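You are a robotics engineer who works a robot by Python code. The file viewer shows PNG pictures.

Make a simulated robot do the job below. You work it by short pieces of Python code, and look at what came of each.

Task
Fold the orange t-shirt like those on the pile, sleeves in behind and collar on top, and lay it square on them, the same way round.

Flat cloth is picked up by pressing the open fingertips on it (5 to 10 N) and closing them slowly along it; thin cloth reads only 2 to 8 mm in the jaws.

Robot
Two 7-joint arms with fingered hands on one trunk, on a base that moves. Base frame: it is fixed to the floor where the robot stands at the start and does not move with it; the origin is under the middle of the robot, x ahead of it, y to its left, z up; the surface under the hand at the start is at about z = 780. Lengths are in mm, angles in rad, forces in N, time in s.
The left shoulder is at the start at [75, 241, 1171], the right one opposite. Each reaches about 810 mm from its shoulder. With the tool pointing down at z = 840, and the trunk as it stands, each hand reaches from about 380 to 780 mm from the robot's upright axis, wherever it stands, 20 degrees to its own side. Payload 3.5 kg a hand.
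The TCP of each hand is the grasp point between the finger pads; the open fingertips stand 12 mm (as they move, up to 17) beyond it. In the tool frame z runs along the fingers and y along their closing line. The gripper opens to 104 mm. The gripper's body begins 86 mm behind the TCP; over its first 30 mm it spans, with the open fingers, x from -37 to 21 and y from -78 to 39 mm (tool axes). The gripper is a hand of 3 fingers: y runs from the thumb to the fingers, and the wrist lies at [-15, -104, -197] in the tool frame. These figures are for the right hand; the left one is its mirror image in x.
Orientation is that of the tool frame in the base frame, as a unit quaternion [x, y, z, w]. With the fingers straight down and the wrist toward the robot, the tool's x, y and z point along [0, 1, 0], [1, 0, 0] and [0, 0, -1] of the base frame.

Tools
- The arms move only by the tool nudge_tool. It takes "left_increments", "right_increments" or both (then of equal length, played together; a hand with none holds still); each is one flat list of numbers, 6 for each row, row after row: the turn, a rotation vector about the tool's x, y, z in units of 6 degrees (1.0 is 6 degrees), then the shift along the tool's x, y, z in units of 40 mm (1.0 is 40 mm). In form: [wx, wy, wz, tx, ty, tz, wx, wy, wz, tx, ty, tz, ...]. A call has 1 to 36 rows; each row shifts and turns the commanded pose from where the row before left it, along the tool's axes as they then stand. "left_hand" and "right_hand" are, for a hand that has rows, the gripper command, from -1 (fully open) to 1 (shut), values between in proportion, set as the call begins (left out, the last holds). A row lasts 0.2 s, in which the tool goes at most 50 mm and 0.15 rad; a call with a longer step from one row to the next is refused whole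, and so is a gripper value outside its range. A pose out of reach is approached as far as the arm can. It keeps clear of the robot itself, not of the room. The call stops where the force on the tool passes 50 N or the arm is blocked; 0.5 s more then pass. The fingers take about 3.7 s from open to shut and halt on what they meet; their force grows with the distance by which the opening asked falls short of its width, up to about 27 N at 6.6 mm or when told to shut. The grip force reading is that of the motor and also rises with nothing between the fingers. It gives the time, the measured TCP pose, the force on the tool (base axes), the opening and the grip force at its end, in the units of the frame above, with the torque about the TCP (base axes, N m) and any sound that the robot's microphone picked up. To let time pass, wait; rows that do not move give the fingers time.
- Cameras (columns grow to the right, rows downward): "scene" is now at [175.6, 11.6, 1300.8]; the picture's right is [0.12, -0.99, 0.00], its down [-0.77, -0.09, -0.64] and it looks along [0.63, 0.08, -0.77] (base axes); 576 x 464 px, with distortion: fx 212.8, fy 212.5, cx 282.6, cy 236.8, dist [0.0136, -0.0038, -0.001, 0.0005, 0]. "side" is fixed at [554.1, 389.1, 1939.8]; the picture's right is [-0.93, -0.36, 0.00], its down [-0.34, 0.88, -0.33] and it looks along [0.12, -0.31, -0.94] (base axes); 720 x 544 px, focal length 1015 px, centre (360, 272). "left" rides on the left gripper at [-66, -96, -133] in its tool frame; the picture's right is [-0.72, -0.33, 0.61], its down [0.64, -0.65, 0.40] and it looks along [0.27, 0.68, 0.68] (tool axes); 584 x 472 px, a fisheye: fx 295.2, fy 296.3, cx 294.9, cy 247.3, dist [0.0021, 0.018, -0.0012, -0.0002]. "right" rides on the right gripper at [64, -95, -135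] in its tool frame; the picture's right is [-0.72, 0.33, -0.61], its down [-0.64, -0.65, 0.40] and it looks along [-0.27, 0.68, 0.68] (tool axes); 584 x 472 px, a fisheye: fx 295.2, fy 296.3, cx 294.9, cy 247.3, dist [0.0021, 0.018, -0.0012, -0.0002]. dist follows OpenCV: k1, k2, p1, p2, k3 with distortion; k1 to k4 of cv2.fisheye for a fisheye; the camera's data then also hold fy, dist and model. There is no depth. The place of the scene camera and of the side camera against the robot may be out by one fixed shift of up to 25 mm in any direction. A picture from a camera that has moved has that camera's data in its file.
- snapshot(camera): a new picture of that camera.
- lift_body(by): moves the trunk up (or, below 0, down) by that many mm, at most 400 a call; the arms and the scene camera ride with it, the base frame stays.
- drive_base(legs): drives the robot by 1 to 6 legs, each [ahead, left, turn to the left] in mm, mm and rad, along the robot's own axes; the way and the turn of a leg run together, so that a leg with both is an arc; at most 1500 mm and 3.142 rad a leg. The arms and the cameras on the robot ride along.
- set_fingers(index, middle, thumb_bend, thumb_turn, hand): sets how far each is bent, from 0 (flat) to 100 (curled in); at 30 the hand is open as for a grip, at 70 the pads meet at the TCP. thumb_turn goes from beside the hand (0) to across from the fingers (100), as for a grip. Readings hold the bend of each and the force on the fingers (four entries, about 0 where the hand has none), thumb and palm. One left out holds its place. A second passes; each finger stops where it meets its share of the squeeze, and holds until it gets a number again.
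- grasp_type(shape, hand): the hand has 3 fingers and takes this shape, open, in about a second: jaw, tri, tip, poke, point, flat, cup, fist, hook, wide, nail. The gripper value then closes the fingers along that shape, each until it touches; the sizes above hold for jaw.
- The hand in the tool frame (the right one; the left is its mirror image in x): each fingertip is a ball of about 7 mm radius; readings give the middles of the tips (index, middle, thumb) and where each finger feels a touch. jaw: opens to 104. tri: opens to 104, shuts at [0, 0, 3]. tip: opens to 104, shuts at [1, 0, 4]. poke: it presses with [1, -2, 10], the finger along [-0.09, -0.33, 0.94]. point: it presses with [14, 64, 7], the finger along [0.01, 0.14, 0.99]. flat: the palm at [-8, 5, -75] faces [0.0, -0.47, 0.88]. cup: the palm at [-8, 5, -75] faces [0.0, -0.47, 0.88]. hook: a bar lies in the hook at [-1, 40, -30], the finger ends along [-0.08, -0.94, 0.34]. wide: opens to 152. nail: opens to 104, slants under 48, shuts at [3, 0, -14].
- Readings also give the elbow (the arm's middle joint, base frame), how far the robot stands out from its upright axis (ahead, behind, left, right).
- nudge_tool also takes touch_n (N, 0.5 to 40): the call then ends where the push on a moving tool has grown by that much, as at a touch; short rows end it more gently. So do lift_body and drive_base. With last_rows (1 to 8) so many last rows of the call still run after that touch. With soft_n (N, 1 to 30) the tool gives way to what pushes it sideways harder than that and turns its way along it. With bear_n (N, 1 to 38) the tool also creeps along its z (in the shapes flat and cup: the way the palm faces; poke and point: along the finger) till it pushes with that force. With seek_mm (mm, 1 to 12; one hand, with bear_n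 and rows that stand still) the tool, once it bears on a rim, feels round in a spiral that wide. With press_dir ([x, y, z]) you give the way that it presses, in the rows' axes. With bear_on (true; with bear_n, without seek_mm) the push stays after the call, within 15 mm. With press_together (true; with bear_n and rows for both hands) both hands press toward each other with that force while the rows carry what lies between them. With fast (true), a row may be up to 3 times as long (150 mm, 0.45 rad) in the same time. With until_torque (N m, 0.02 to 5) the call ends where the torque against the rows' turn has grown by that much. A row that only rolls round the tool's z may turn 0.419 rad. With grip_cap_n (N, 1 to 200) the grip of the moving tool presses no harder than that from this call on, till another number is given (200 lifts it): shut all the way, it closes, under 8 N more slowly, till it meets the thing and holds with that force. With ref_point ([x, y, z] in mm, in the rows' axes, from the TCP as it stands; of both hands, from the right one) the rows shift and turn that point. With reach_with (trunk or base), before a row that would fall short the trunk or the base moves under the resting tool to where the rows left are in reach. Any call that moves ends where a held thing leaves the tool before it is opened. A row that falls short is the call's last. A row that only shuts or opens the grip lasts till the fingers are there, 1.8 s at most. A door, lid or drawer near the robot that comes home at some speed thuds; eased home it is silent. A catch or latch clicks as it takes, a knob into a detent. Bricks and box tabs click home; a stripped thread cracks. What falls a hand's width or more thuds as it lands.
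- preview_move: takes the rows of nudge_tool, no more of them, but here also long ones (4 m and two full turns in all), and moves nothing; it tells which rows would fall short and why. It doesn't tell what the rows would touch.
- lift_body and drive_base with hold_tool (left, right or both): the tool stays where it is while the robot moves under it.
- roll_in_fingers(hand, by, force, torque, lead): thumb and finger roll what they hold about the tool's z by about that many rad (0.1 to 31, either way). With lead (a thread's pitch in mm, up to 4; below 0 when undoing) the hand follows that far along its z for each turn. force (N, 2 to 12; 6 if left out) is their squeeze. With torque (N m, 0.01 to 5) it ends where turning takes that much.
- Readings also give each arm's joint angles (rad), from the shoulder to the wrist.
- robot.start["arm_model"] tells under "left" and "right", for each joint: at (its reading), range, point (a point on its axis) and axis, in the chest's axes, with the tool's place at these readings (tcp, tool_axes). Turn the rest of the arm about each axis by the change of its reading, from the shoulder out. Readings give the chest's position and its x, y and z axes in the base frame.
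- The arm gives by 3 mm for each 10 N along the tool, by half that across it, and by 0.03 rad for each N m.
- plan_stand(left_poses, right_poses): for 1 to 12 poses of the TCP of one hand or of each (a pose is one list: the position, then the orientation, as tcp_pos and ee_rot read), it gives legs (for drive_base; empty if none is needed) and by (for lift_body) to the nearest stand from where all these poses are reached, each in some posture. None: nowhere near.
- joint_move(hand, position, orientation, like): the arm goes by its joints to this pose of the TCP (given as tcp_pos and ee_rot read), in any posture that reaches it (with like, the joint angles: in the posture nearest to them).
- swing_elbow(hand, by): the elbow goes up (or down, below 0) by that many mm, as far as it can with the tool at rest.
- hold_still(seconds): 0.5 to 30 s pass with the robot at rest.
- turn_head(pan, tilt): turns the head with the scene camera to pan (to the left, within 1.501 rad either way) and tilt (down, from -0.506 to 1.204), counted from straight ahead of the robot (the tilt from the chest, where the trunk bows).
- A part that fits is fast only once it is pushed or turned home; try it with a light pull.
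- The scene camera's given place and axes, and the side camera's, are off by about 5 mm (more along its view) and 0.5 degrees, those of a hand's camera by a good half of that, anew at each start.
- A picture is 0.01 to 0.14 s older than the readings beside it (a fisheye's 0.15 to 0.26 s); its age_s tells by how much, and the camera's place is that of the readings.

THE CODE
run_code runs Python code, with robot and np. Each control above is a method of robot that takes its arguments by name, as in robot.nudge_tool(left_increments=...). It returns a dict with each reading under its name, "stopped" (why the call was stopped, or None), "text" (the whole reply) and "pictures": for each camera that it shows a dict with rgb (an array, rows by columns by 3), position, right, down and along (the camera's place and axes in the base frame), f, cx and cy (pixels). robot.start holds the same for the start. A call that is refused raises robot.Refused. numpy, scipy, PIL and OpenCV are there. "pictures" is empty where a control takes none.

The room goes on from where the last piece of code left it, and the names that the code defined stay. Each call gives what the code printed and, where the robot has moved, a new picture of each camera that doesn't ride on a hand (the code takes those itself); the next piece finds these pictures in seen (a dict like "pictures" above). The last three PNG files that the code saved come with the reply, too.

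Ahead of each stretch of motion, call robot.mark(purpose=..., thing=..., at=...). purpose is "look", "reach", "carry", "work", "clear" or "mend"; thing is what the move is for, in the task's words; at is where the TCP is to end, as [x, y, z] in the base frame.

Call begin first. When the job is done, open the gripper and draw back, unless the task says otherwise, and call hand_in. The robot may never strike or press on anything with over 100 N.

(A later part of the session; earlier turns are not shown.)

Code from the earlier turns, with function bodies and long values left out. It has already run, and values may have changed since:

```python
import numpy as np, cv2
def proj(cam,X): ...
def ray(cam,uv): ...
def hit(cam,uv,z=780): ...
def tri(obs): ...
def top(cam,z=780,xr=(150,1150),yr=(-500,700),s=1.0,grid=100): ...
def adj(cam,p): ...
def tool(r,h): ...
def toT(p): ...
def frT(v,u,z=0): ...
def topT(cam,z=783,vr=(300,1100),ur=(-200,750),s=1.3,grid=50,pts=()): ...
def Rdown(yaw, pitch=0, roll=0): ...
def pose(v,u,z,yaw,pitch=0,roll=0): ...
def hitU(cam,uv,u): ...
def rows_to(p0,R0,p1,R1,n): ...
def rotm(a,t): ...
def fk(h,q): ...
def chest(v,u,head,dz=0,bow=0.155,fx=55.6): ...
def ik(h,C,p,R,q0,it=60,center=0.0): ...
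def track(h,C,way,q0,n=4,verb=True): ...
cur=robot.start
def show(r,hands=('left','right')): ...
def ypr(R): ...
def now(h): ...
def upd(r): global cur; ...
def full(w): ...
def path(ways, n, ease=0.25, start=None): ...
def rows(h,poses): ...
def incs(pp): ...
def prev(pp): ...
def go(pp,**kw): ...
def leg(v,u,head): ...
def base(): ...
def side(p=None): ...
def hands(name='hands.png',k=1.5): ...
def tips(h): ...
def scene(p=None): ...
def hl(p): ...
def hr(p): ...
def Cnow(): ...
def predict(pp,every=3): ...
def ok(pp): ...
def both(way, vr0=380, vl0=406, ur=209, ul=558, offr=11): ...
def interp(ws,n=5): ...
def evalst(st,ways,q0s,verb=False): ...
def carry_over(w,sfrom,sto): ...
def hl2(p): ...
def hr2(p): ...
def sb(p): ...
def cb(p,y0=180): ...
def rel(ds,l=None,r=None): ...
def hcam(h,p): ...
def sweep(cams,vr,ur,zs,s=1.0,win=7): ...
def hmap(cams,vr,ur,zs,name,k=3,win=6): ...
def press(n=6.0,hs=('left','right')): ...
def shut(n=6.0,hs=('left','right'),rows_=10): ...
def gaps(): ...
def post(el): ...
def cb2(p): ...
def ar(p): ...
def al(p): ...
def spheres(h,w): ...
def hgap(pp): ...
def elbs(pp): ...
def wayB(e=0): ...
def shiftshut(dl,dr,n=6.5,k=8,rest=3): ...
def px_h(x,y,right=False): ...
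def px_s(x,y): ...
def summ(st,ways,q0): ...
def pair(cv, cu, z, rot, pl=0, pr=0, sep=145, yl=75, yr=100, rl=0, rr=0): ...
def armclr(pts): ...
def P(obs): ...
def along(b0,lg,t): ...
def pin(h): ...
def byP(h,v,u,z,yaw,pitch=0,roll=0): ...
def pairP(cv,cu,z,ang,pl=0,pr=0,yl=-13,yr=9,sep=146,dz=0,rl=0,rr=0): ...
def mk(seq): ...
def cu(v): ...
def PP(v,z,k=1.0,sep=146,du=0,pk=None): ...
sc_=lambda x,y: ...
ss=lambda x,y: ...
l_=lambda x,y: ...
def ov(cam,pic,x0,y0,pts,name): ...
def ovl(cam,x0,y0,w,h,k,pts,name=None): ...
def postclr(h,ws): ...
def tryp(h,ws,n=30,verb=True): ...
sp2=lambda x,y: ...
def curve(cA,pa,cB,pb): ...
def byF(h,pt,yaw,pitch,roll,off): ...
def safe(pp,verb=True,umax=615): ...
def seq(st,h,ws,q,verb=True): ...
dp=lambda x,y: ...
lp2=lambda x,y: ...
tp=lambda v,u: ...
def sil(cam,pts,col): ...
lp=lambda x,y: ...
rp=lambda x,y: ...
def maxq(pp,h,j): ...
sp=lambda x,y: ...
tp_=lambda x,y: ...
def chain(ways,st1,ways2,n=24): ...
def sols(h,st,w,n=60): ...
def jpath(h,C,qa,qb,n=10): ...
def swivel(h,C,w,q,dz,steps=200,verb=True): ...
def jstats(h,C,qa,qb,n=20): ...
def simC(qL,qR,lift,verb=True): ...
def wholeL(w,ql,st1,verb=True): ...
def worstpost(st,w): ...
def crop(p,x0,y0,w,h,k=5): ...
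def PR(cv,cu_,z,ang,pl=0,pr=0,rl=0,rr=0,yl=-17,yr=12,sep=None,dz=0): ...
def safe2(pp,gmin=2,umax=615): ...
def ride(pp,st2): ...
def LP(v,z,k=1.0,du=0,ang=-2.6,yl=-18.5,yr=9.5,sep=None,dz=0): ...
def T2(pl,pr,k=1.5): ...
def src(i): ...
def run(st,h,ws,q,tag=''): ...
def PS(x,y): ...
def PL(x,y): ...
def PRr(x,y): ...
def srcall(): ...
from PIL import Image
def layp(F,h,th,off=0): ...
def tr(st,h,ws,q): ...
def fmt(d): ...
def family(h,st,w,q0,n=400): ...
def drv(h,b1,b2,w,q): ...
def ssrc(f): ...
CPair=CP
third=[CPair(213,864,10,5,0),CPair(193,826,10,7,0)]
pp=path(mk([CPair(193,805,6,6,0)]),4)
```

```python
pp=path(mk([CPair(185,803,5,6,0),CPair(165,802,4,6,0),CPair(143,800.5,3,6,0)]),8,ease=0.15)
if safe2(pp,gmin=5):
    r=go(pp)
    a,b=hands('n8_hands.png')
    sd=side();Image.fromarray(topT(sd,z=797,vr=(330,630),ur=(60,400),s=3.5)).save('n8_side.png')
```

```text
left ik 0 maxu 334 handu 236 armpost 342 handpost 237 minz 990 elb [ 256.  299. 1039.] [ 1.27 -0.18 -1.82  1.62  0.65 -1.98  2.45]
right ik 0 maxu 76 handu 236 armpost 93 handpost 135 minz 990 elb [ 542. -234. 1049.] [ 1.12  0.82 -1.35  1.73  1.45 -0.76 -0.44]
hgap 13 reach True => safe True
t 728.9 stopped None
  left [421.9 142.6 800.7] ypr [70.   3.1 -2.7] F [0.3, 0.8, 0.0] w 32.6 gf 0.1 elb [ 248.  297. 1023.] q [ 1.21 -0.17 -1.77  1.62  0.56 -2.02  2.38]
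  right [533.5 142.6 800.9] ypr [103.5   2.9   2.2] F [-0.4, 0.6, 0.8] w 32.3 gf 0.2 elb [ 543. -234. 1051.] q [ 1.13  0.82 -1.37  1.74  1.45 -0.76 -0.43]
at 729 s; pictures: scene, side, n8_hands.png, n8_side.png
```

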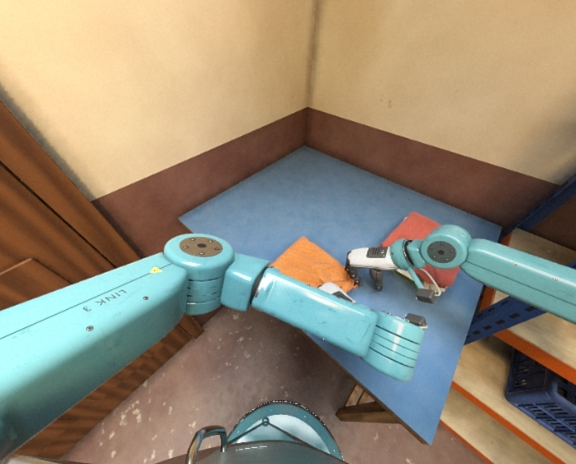

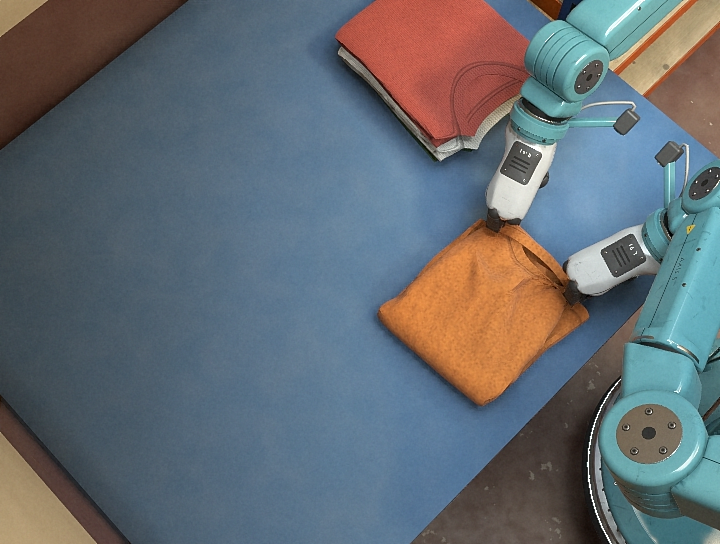

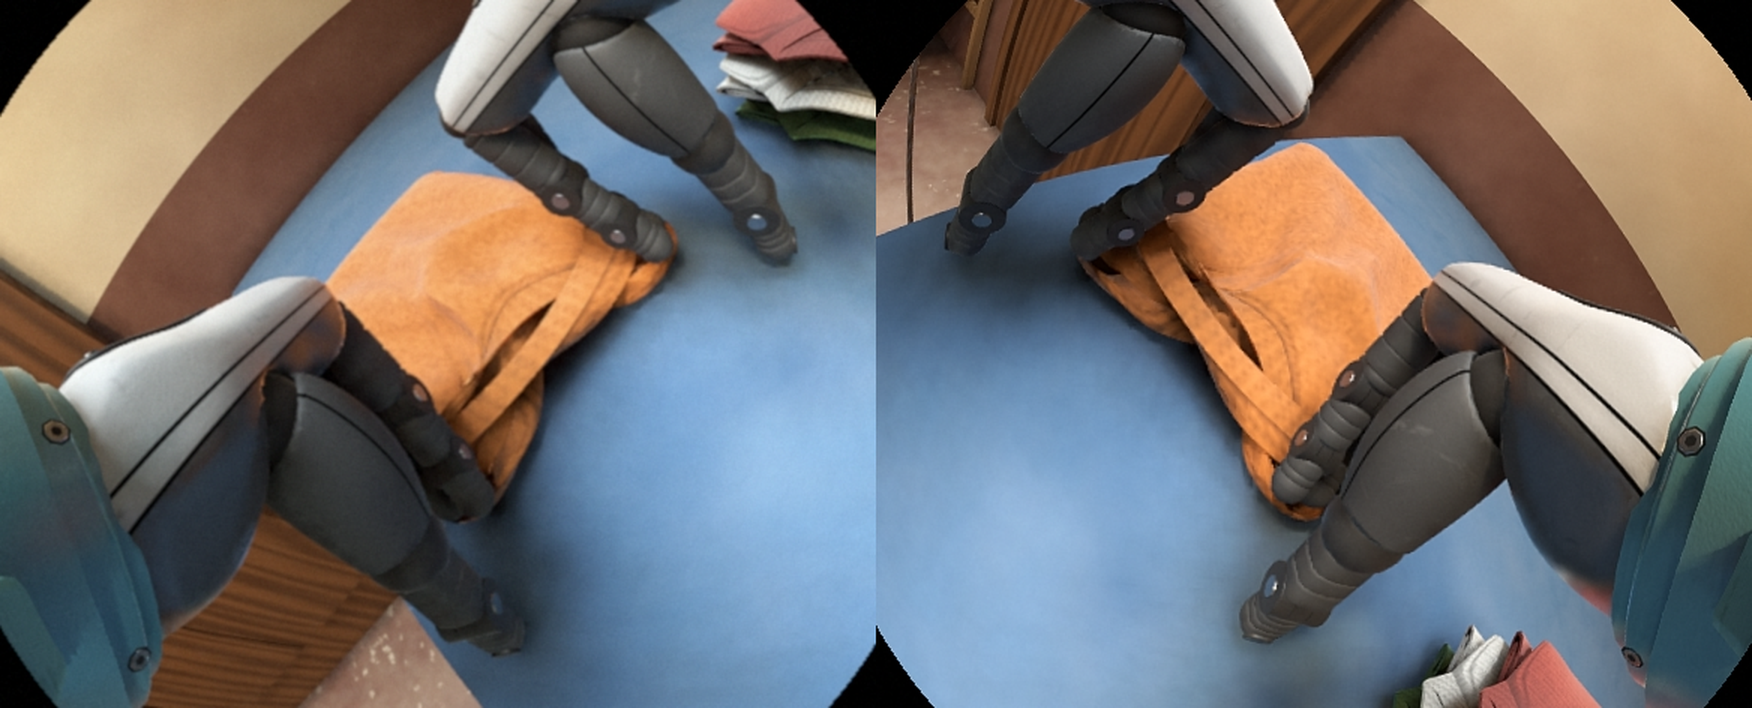

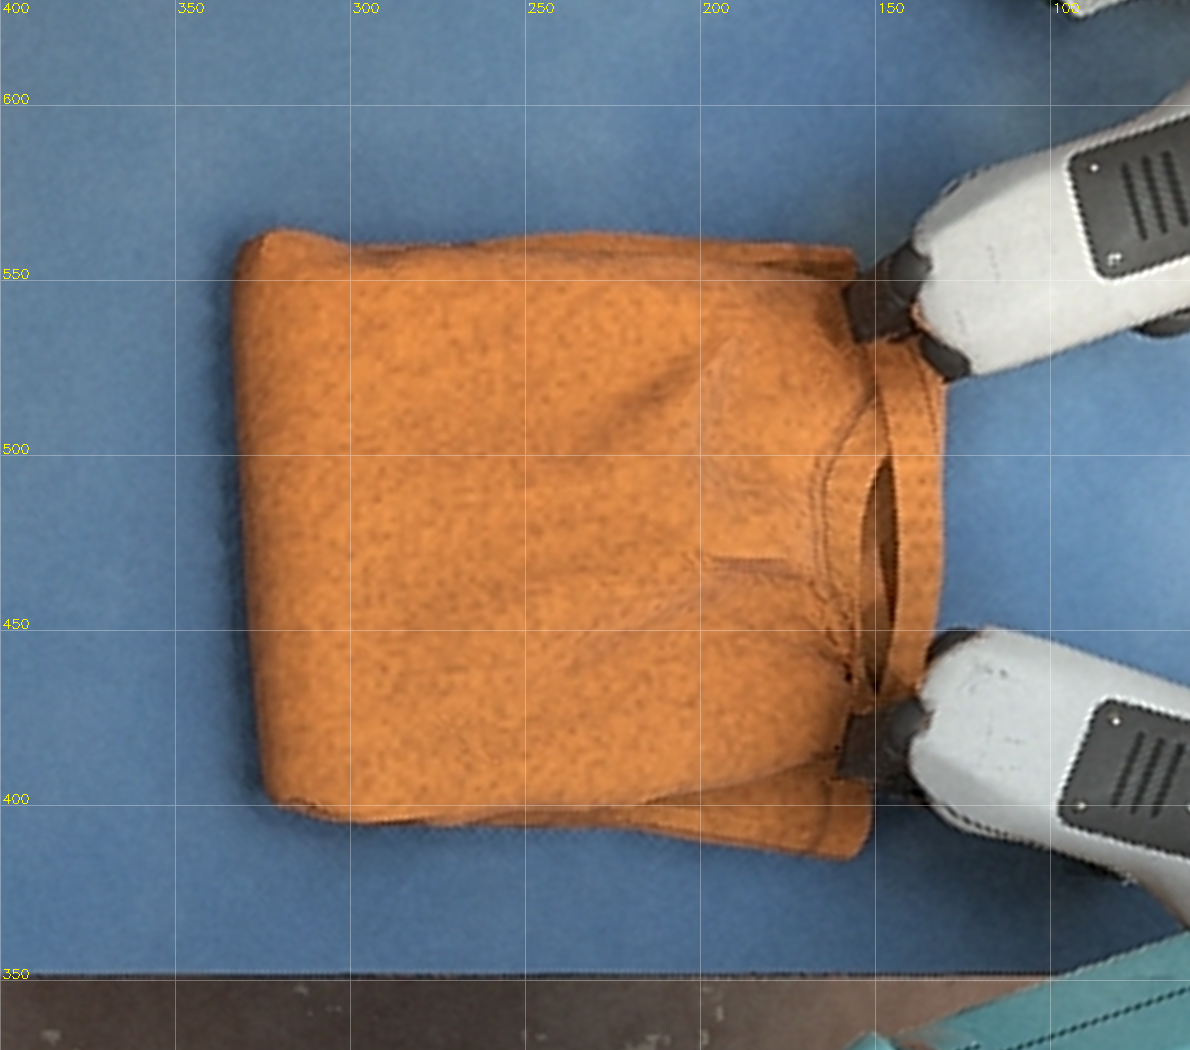

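```python
robot.mark(purpose='clear',thing='orange t-shirt',at=[float(x) for x in frT(478,112,850)])
pp=path(mk([CPair(130,801,3,6,0),CPair(117,806,3,6,0),CPair(108,845,3,6,0)]),8,ease=0.15)
if safe2(pp,gmin=5):
    r=go(pp)
    a,b=hands('n9_hands.png')
    sd=side();Image.fromarray(topT(sd,z=797,vr=(330,630),ur=(60,400),s=3.5)).save('n9_side.png')
```

```text
left ik 0 maxu 294 handu 186 armpost 325 handpost 218 minz 991 elb [ 284.  272. 1092.] [ 1.46 -0.31 -1.85  1.62  0.91 -1.98  2.58]
right ik 0 maxu 32 handu 186 armpost 88 handpost 103 minz 992 elb [ 542. -272. 1077.] [ 1.17  0.97 -1.33  1.9   1.51 -0.81 -0.41]
hgap 12 reach True => safe True
t 730.9 stopped None
  left [419.7 108.6 844.6] ypr [70.   3.  -2.1] F [0.2, 0.4, -0.4] w 32.6 gf 0.1 elb [ 281.  273. 1081.] q [ 1.42 -0.3  -1.82  1.62  0.87 -2.01  2.55]
  right [534.1 108.  845.2] ypr [103.4   3.4   2.6] F [-0.4, 0.4, -0.2] w 32.3 gf 0.1 elb [ 542. -273. 1076.] q [ 1.17  0.97 -1.33  1.9   1.52 -0.81 -0.41]
at 731 s; pictures: scene, side, n9_hands.png, n9_side.png
```

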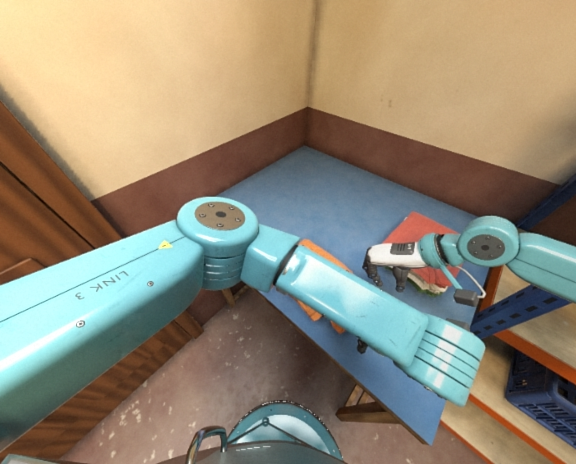

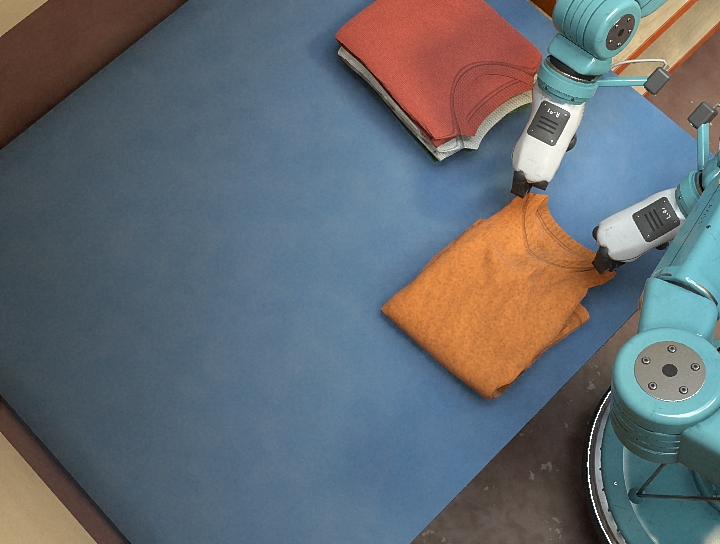

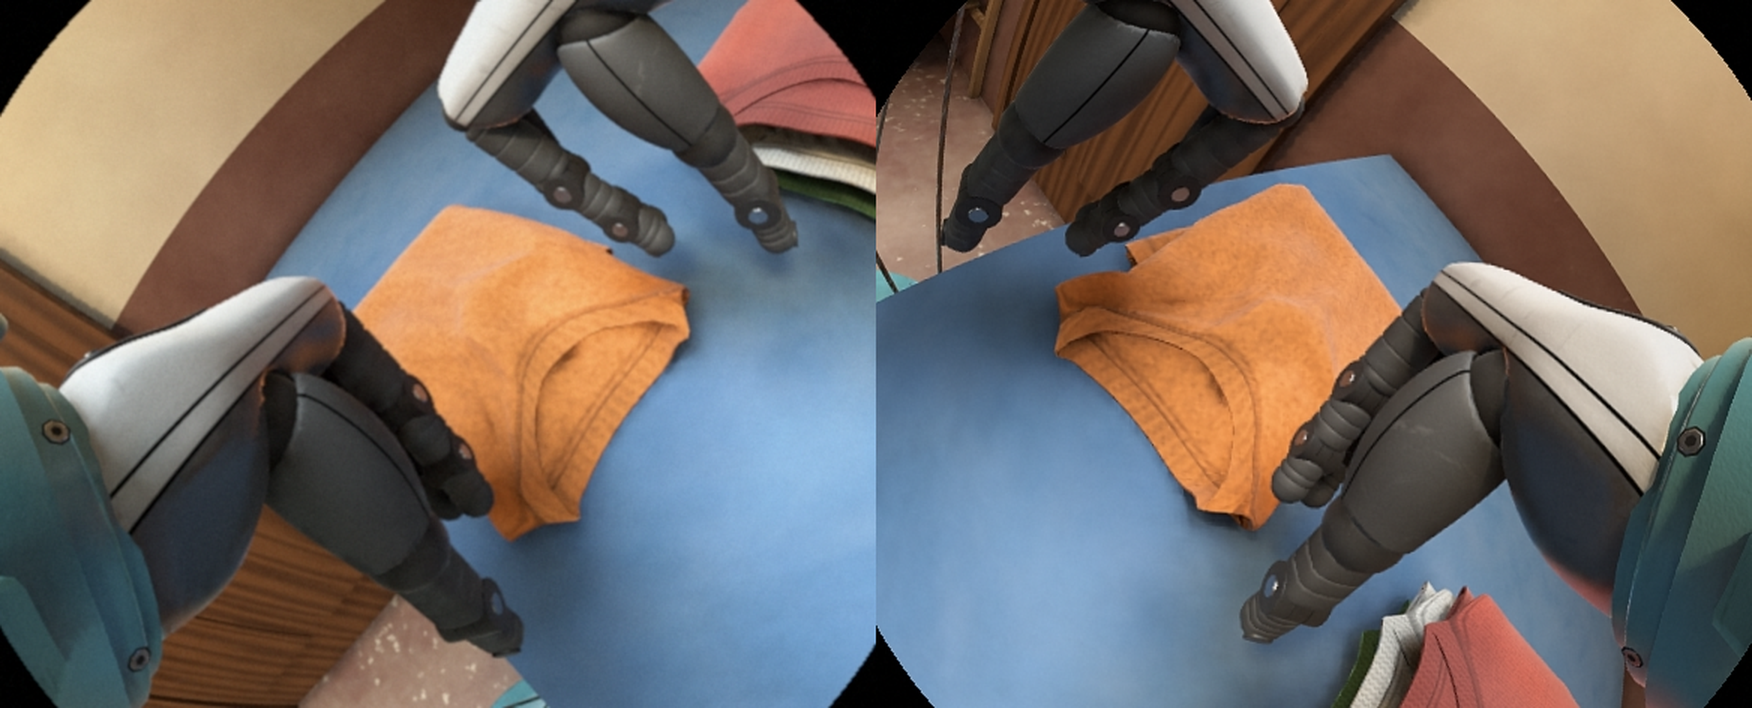

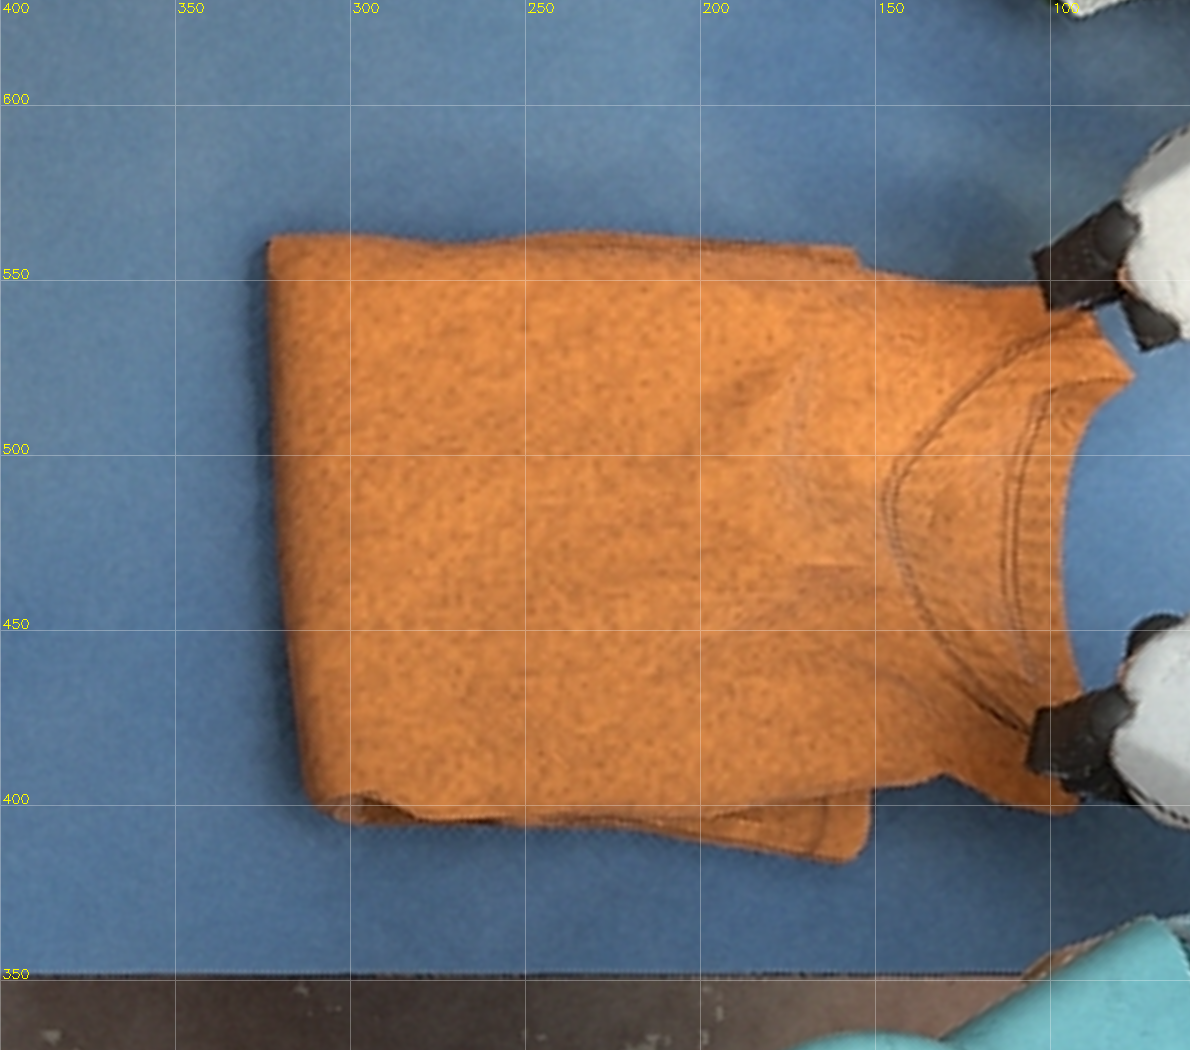

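```python
ca,cb=hcam('left',a),hcam('right',b)
o=np.hstack([topT(c,z=790,vr=(370,590),ur=(40,230),s=4.5,grid=25) for c in(ca,cb)]);Image.fromarray(o).save('n10_rect.png')
Image.fromarray(np.hstack([crop(a,290,150,200,230,4),crop(b,90,140,200,230,4)])).save('n10_zoom.png')
```

```text
at 731 s; pictures: n10_rect.png, n10_zoom.png
```

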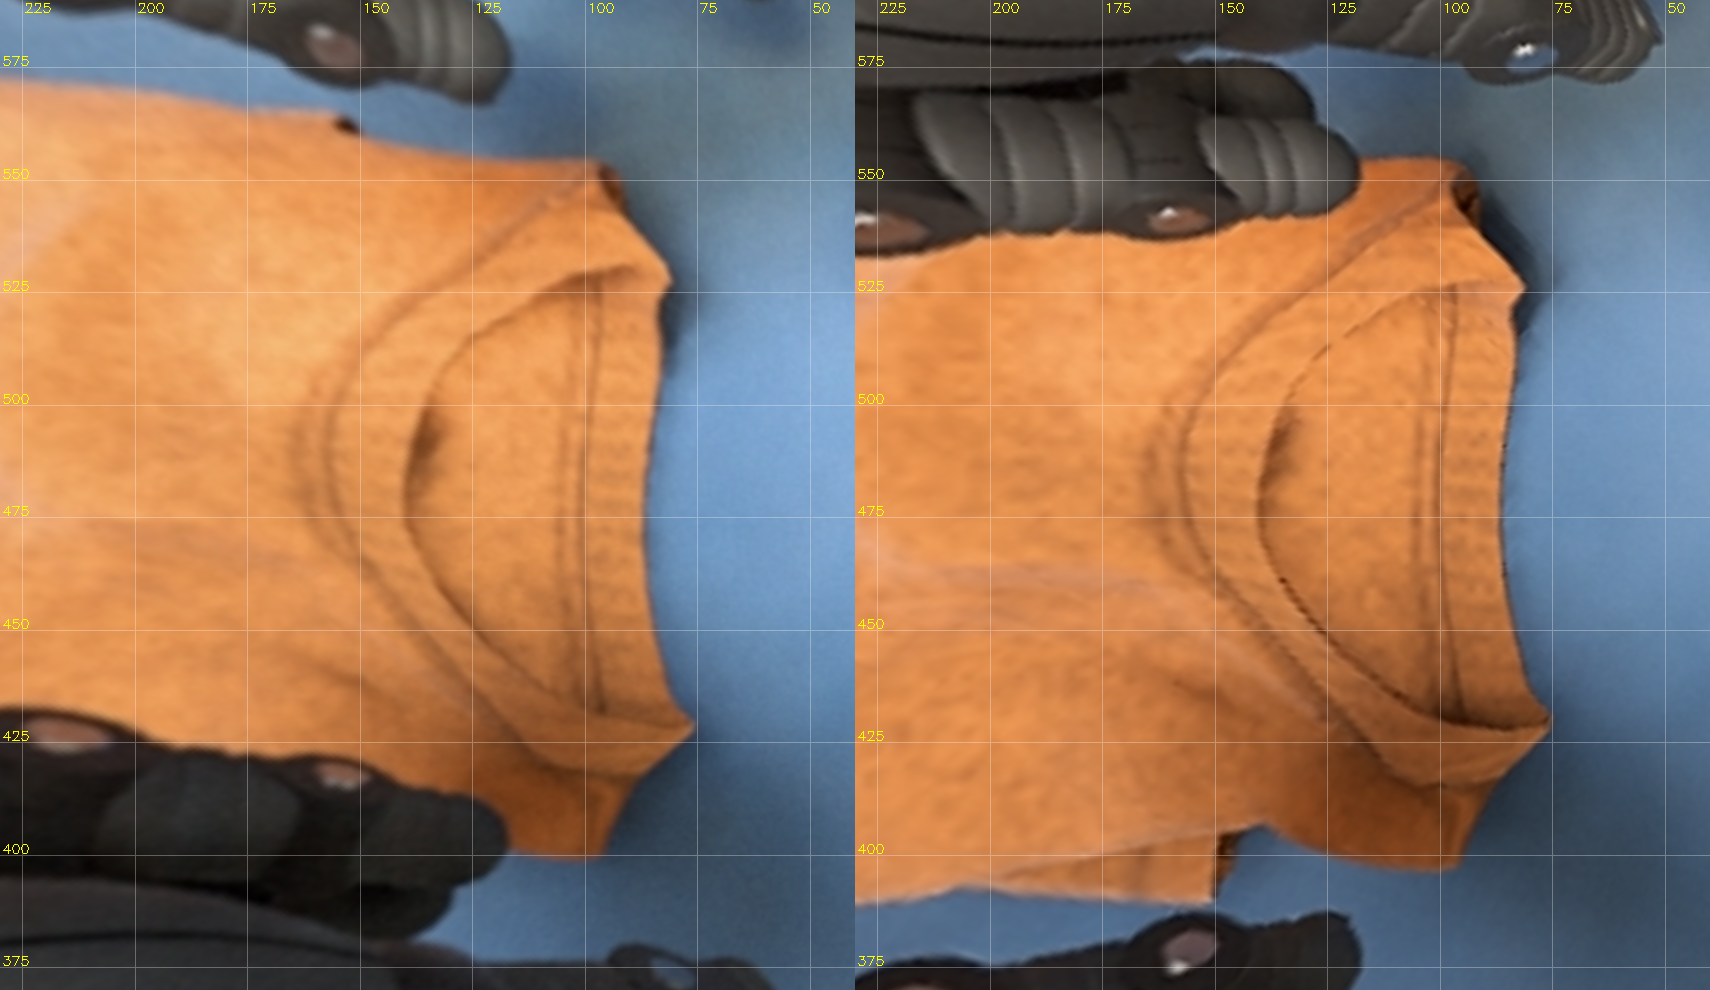

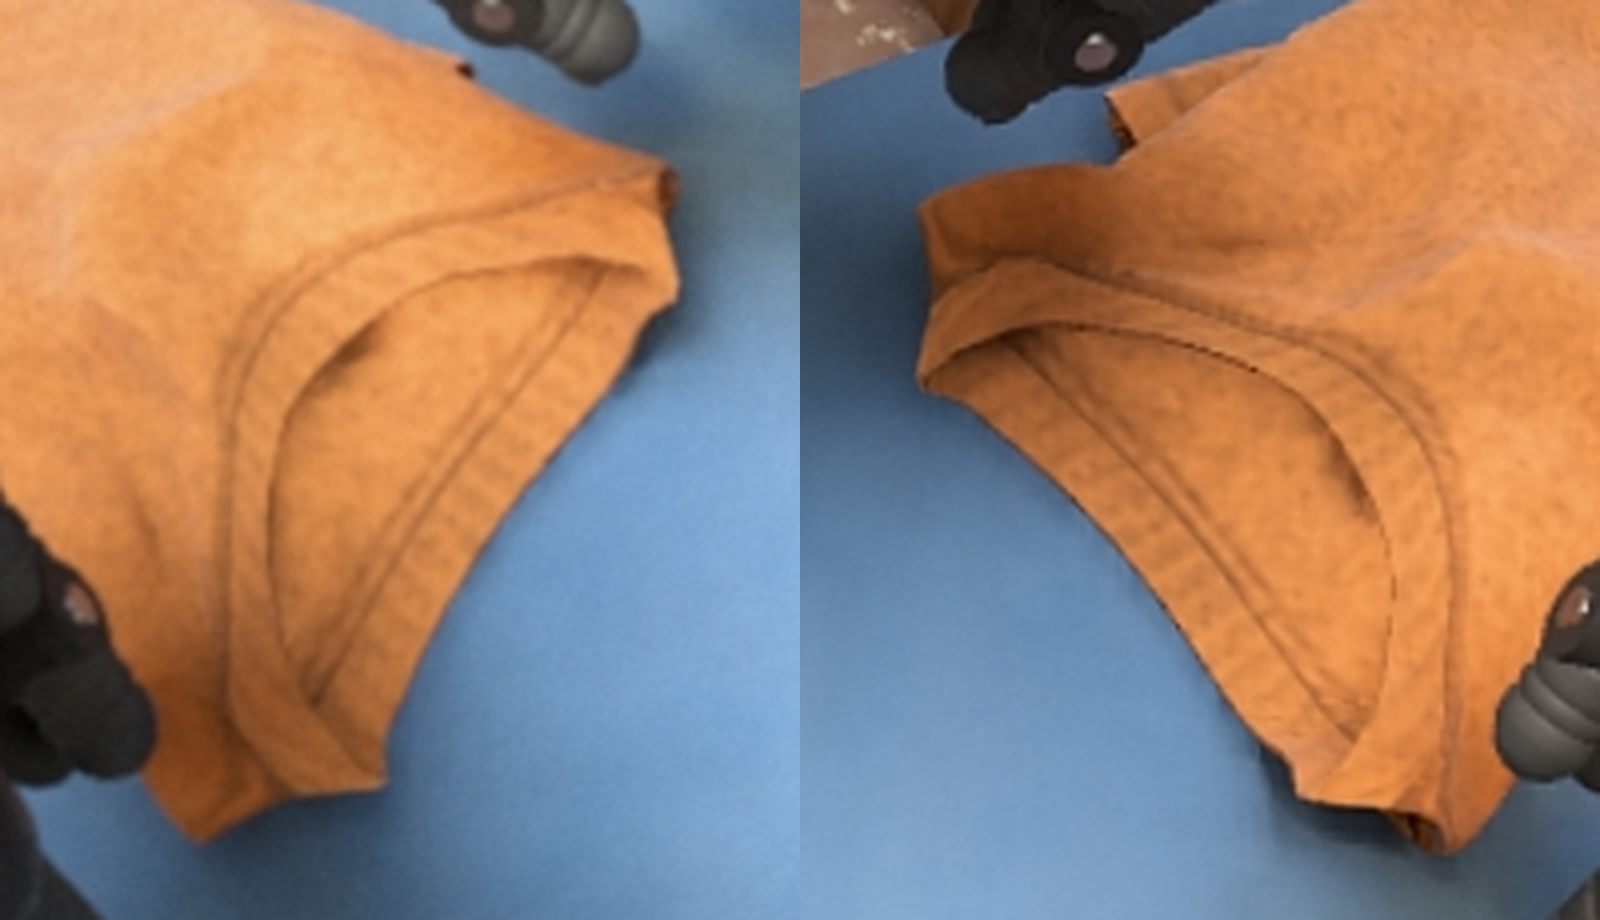

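```python
robot.mark(purpose='mend',thing='orange t-shirt',at=[float(x) for x in frT(477,113,797)])
Lp=(416.5,113,822,72,2,-2.5);Rp=(537,113,822,102,2,2.5)
pp=path({'left':[Lp],'right':[Rp]},6)
if safe2(pp,gmin=5):
    go(pp,left_hand=0.25,right_hand=0.25)
    a,b=hands('n11_hands.png');print(np.round(tips('left')),np.round(tips('right')))
    ca,cb=hcam('left',a),hcam('right',b)
    pts=[t for h in('left','right') for t in tips(h)]
    Image.fromarray(np.hstack([topT(c,z=789,vr=(370,590),ur=(40,230),s=4.5,grid=25,pts=pts) for c in(ca,cb)])).save('n11_rect.png')
```

```text
left ik 0 maxu 275 handu 163 armpost 325 handpost 218 minz 1015 elb [ 280.  275. 1079.] [ 1.42 -0.3  -1.88  1.61  0.89 -1.95  2.61]
right ik 0 maxu 9 handu 163 armpost 87 handpost 102 minz 1015 elb [ 542. -263. 1067.] [ 1.15  0.93 -1.35  1.85  1.46 -0.79 -0.38]
hgap 12 reach True => safe True
t 732.5 stopped None
  left [416.9 113.1 822.3] ypr [71.8  2.1 -2.8] F [0.1, -0.3, 0.0] w 37.4 gf 0.0 elb [ 271.  277. 1060.] q [ 1.34 -0.27 -1.83  1.6   0.78 -2.    2.55]
  right [536.5 113.  820.9] ypr [102.4   1.9   2.9] F [0.2, 0.5, 1.1] w 38.4 gf 0.0 elb [ 541. -261. 1066.] q [ 1.14  0.92 -1.35  1.83  1.47 -0.79 -0.4 ]
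[[431. 136. 820.]
 [414. 142. 819.]
 [409.  87. 819.]] [[525. 137. 818.]
 [541. 141. 818.]
 [543.  85. 817.]]
at 733 s; pictures: scene, side, n11_hands.png, n11_rect.png
```

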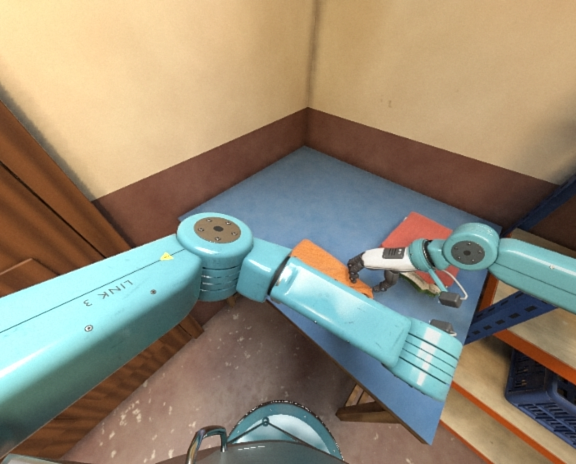

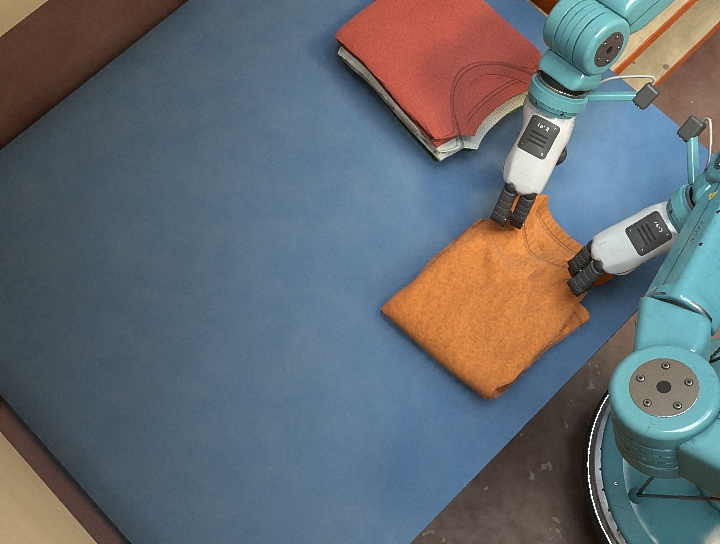

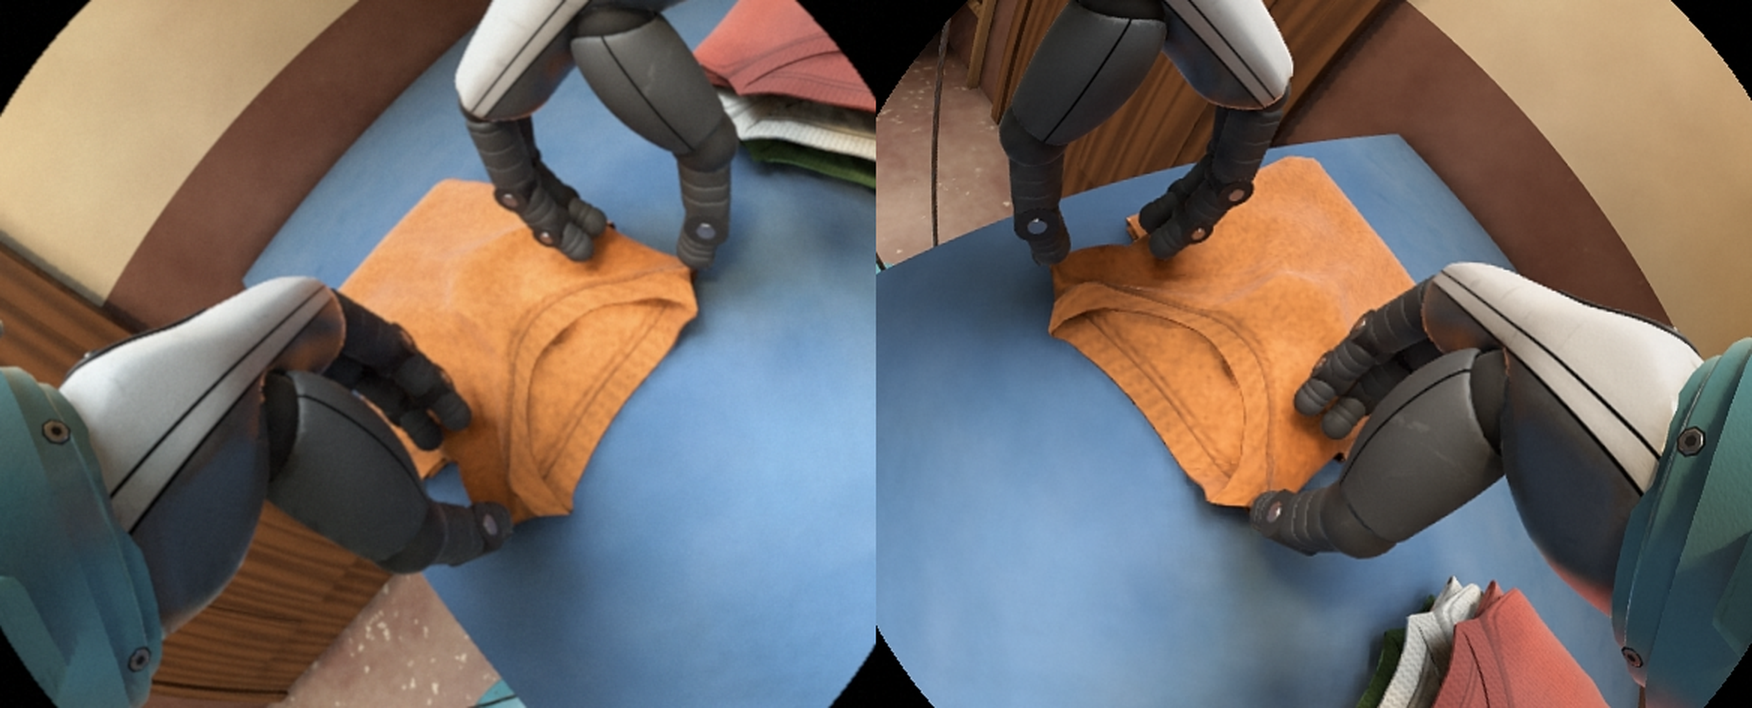

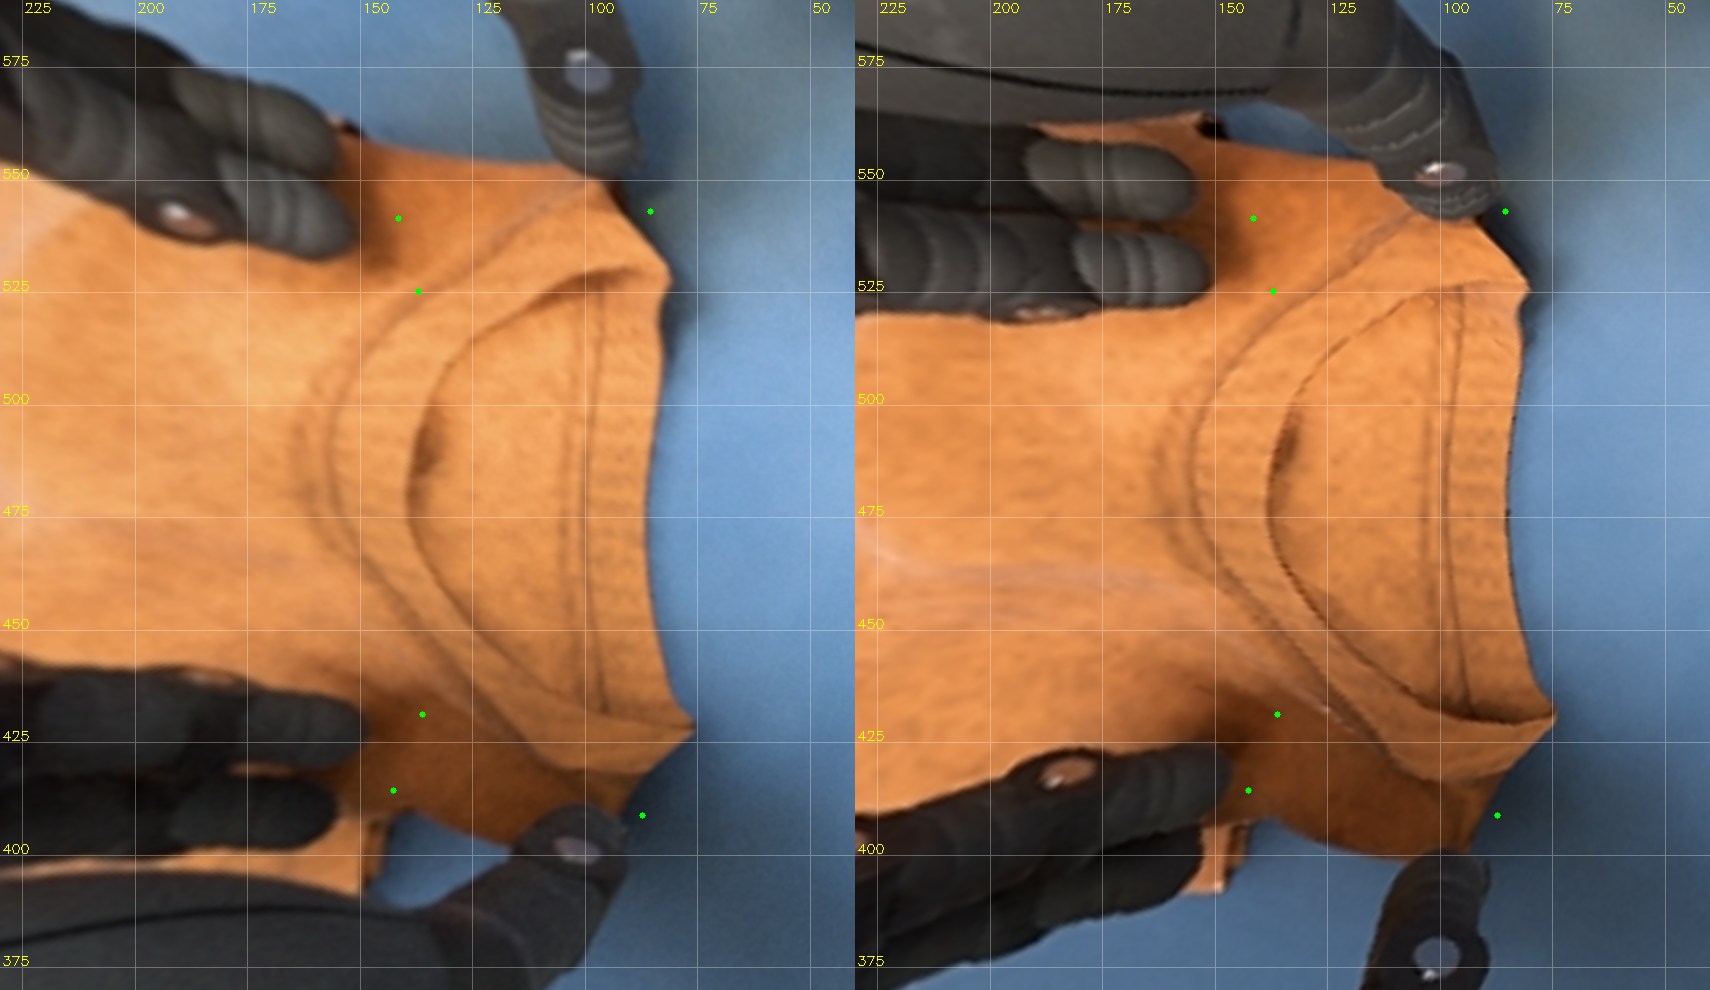

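```python
pp=path({'left':[(419,108.5,808,72,2,-2.5),(419,108,797,72,2,-2.5)],'right':[(537,110,808,102,2,2.5),(537,110,797,102,2,2.5)]},4)
if safe2(pp,gmin=5):
    go(pp);press(6.5);print(np.round(tips('left')),np.round(tips('right')))
    shut(6.5,rows_=8)
    pp=path({'left':[(419,109,815,72,2,-2.5),(419,116,850,72,3,-2.5)],'right':[(537,111,815,102,2,2.5),(537,118,850,102,3,2.5)]},6)
    if safe2(pp,gmin=5):
        go(pp);gaps();a,b=hands('n12_hands.png')
        sd=side();Image.fromarray(topT(sd,z=797,vr=(330,630),ur=(60,400),s=3.5)).save('n12_side.png')
```

```text
left ik 0 maxu 273 handu 161 armpost 323 handpost 216 minz 990 elb [ 271.  266. 1054.] [ 1.32 -0.31 -1.89  1.53  0.79 -1.94  2.56]
right ik 0 maxu 8 handu 162 armpost 89 handpost 107 minz 990 elb [ 538. -262. 1057.] [ 1.1   0.91 -1.37  1.8   1.45 -0.74 -0.43]
hgap 10 reach True => safe True
t 733.8 stopped None
  left [419.  107.4 797.1] ypr [71.8  2.1 -2.6] F [0.3, 0.1, 0.8] w 37.7 gf 0.0 elb [ 259.  267. 1029.] q [ 1.22 -0.28 -1.81  1.53  0.64 -2.01  2.48]
  right [537.5 109.9 797.9] ypr [101.7   1.8   2.1] F [-0.3, 0.4, 1.9] w 38.8 gf 0.1 elb [ 538. -262. 1057.] q [ 1.11  0.92 -1.37  1.81  1.43 -0.74 -0.41]
t 735.6 stopped None
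  left [419.  107.7 794.4] ypr [72.   2.2 -2.6] F [-0.7, -0.2, 5.8] w 38.1 gf 0.2 elb [ 259.  266. 1028.] q [ 1.21 -0.28 -1.81  1.52  0.64 -2.    2.47]
  right [537.4 110.4 796. ] ypr [101.7   2.1   2. ] F [-0.7, -0.3, 6.7] w 38.8 gf 0.1 elb [ 538. -262. 1056.] q [ 1.1   0.92 -1.37  1.8   1.43 -0.74 -0.42]
[[433. 131. 792.]
 [418. 137. 791.]
 [411.  82. 791.]] [[526. 135. 793.]
 [542. 139. 792.]
 [544.  83. 792.]]
t 739.7 stopped None
  left [421.  106.8 794. ] ypr [71.9  2.1 -2.9] F [1.9, -2.6, 6.1] w 6.1 gf 27.4 elb [ 258.  266. 1027.] q [ 1.21 -0.28 -1.81  1.52  0.64 -2.    2.47]
  right [536.8 110.5 794.9] ypr [101.6   1.9   1.9] F [-0.5, 0.4, 6.7] w 0.0 gf 26.8 elb [ 538. -262. 1055.] q [ 1.1   0.91 -1.37  1.8   1.43 -0.74 -0.41]
  left [[-5.1, 14.3, 2.7], [11.6, 13.3, 2.1], [2.4, 1.7, 1.4]] gaps [0.7 0.8]
  right [[7.5, 8.1, 1.9], [-12.2, 7.2, 3.9], [-1.5, -3.3, 2.7]] gaps [0.5 1. ]
left ik 0 maxu 277 handu 165 armpost 323 handpost 216 minz 992 elb [ 285.  277. 1100.] [ 1.49 -0.3  -1.85  1.64  0.96 -1.98  2.62]
right ik 0 maxu 11 handu 167 armpost 87 handpost 108 minz 993 elb [ 544. -264. 1075.] [ 1.19  0.94 -1.32  1.88  1.49 -0.83 -0.36]
hgap 8 reach True => safe True
t 741.3 stopped None
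  left [418.7 116.8 846.5] ypr [72.4  2.8 -2.1] F [0.7, -0.3, -0.7] w 5.8 gf 27.2 elb [ 281.  278. 1087.] q [ 1.44 -0.29 -1.83  1.63  0.91 -2.01  2.59]
  right [537.3 117.3 846.7] ypr [102.    3.1   2.9] F [-1.5, 0.7, 0.5] w 0.0 gf 26.5 elb [ 545. -264. 1074.] q [ 1.18  0.94 -1.32  1.87  1.5  -0.82 -0.37]
  left [[-3.8, 14.3, 2.3], [11.6, 13.3, 2.1], [3.3, 1.8, 1.3]] gaps [0.4 0.2]
  right [[7.5, 8.1, 1.9], [-12.2, 7.2, 3.9], [-1.5, -3.3, 2.7]] gaps [0.5 1. ]
at 741 s; pictures: scene, side, n12_hands.png, n12_side.png
```

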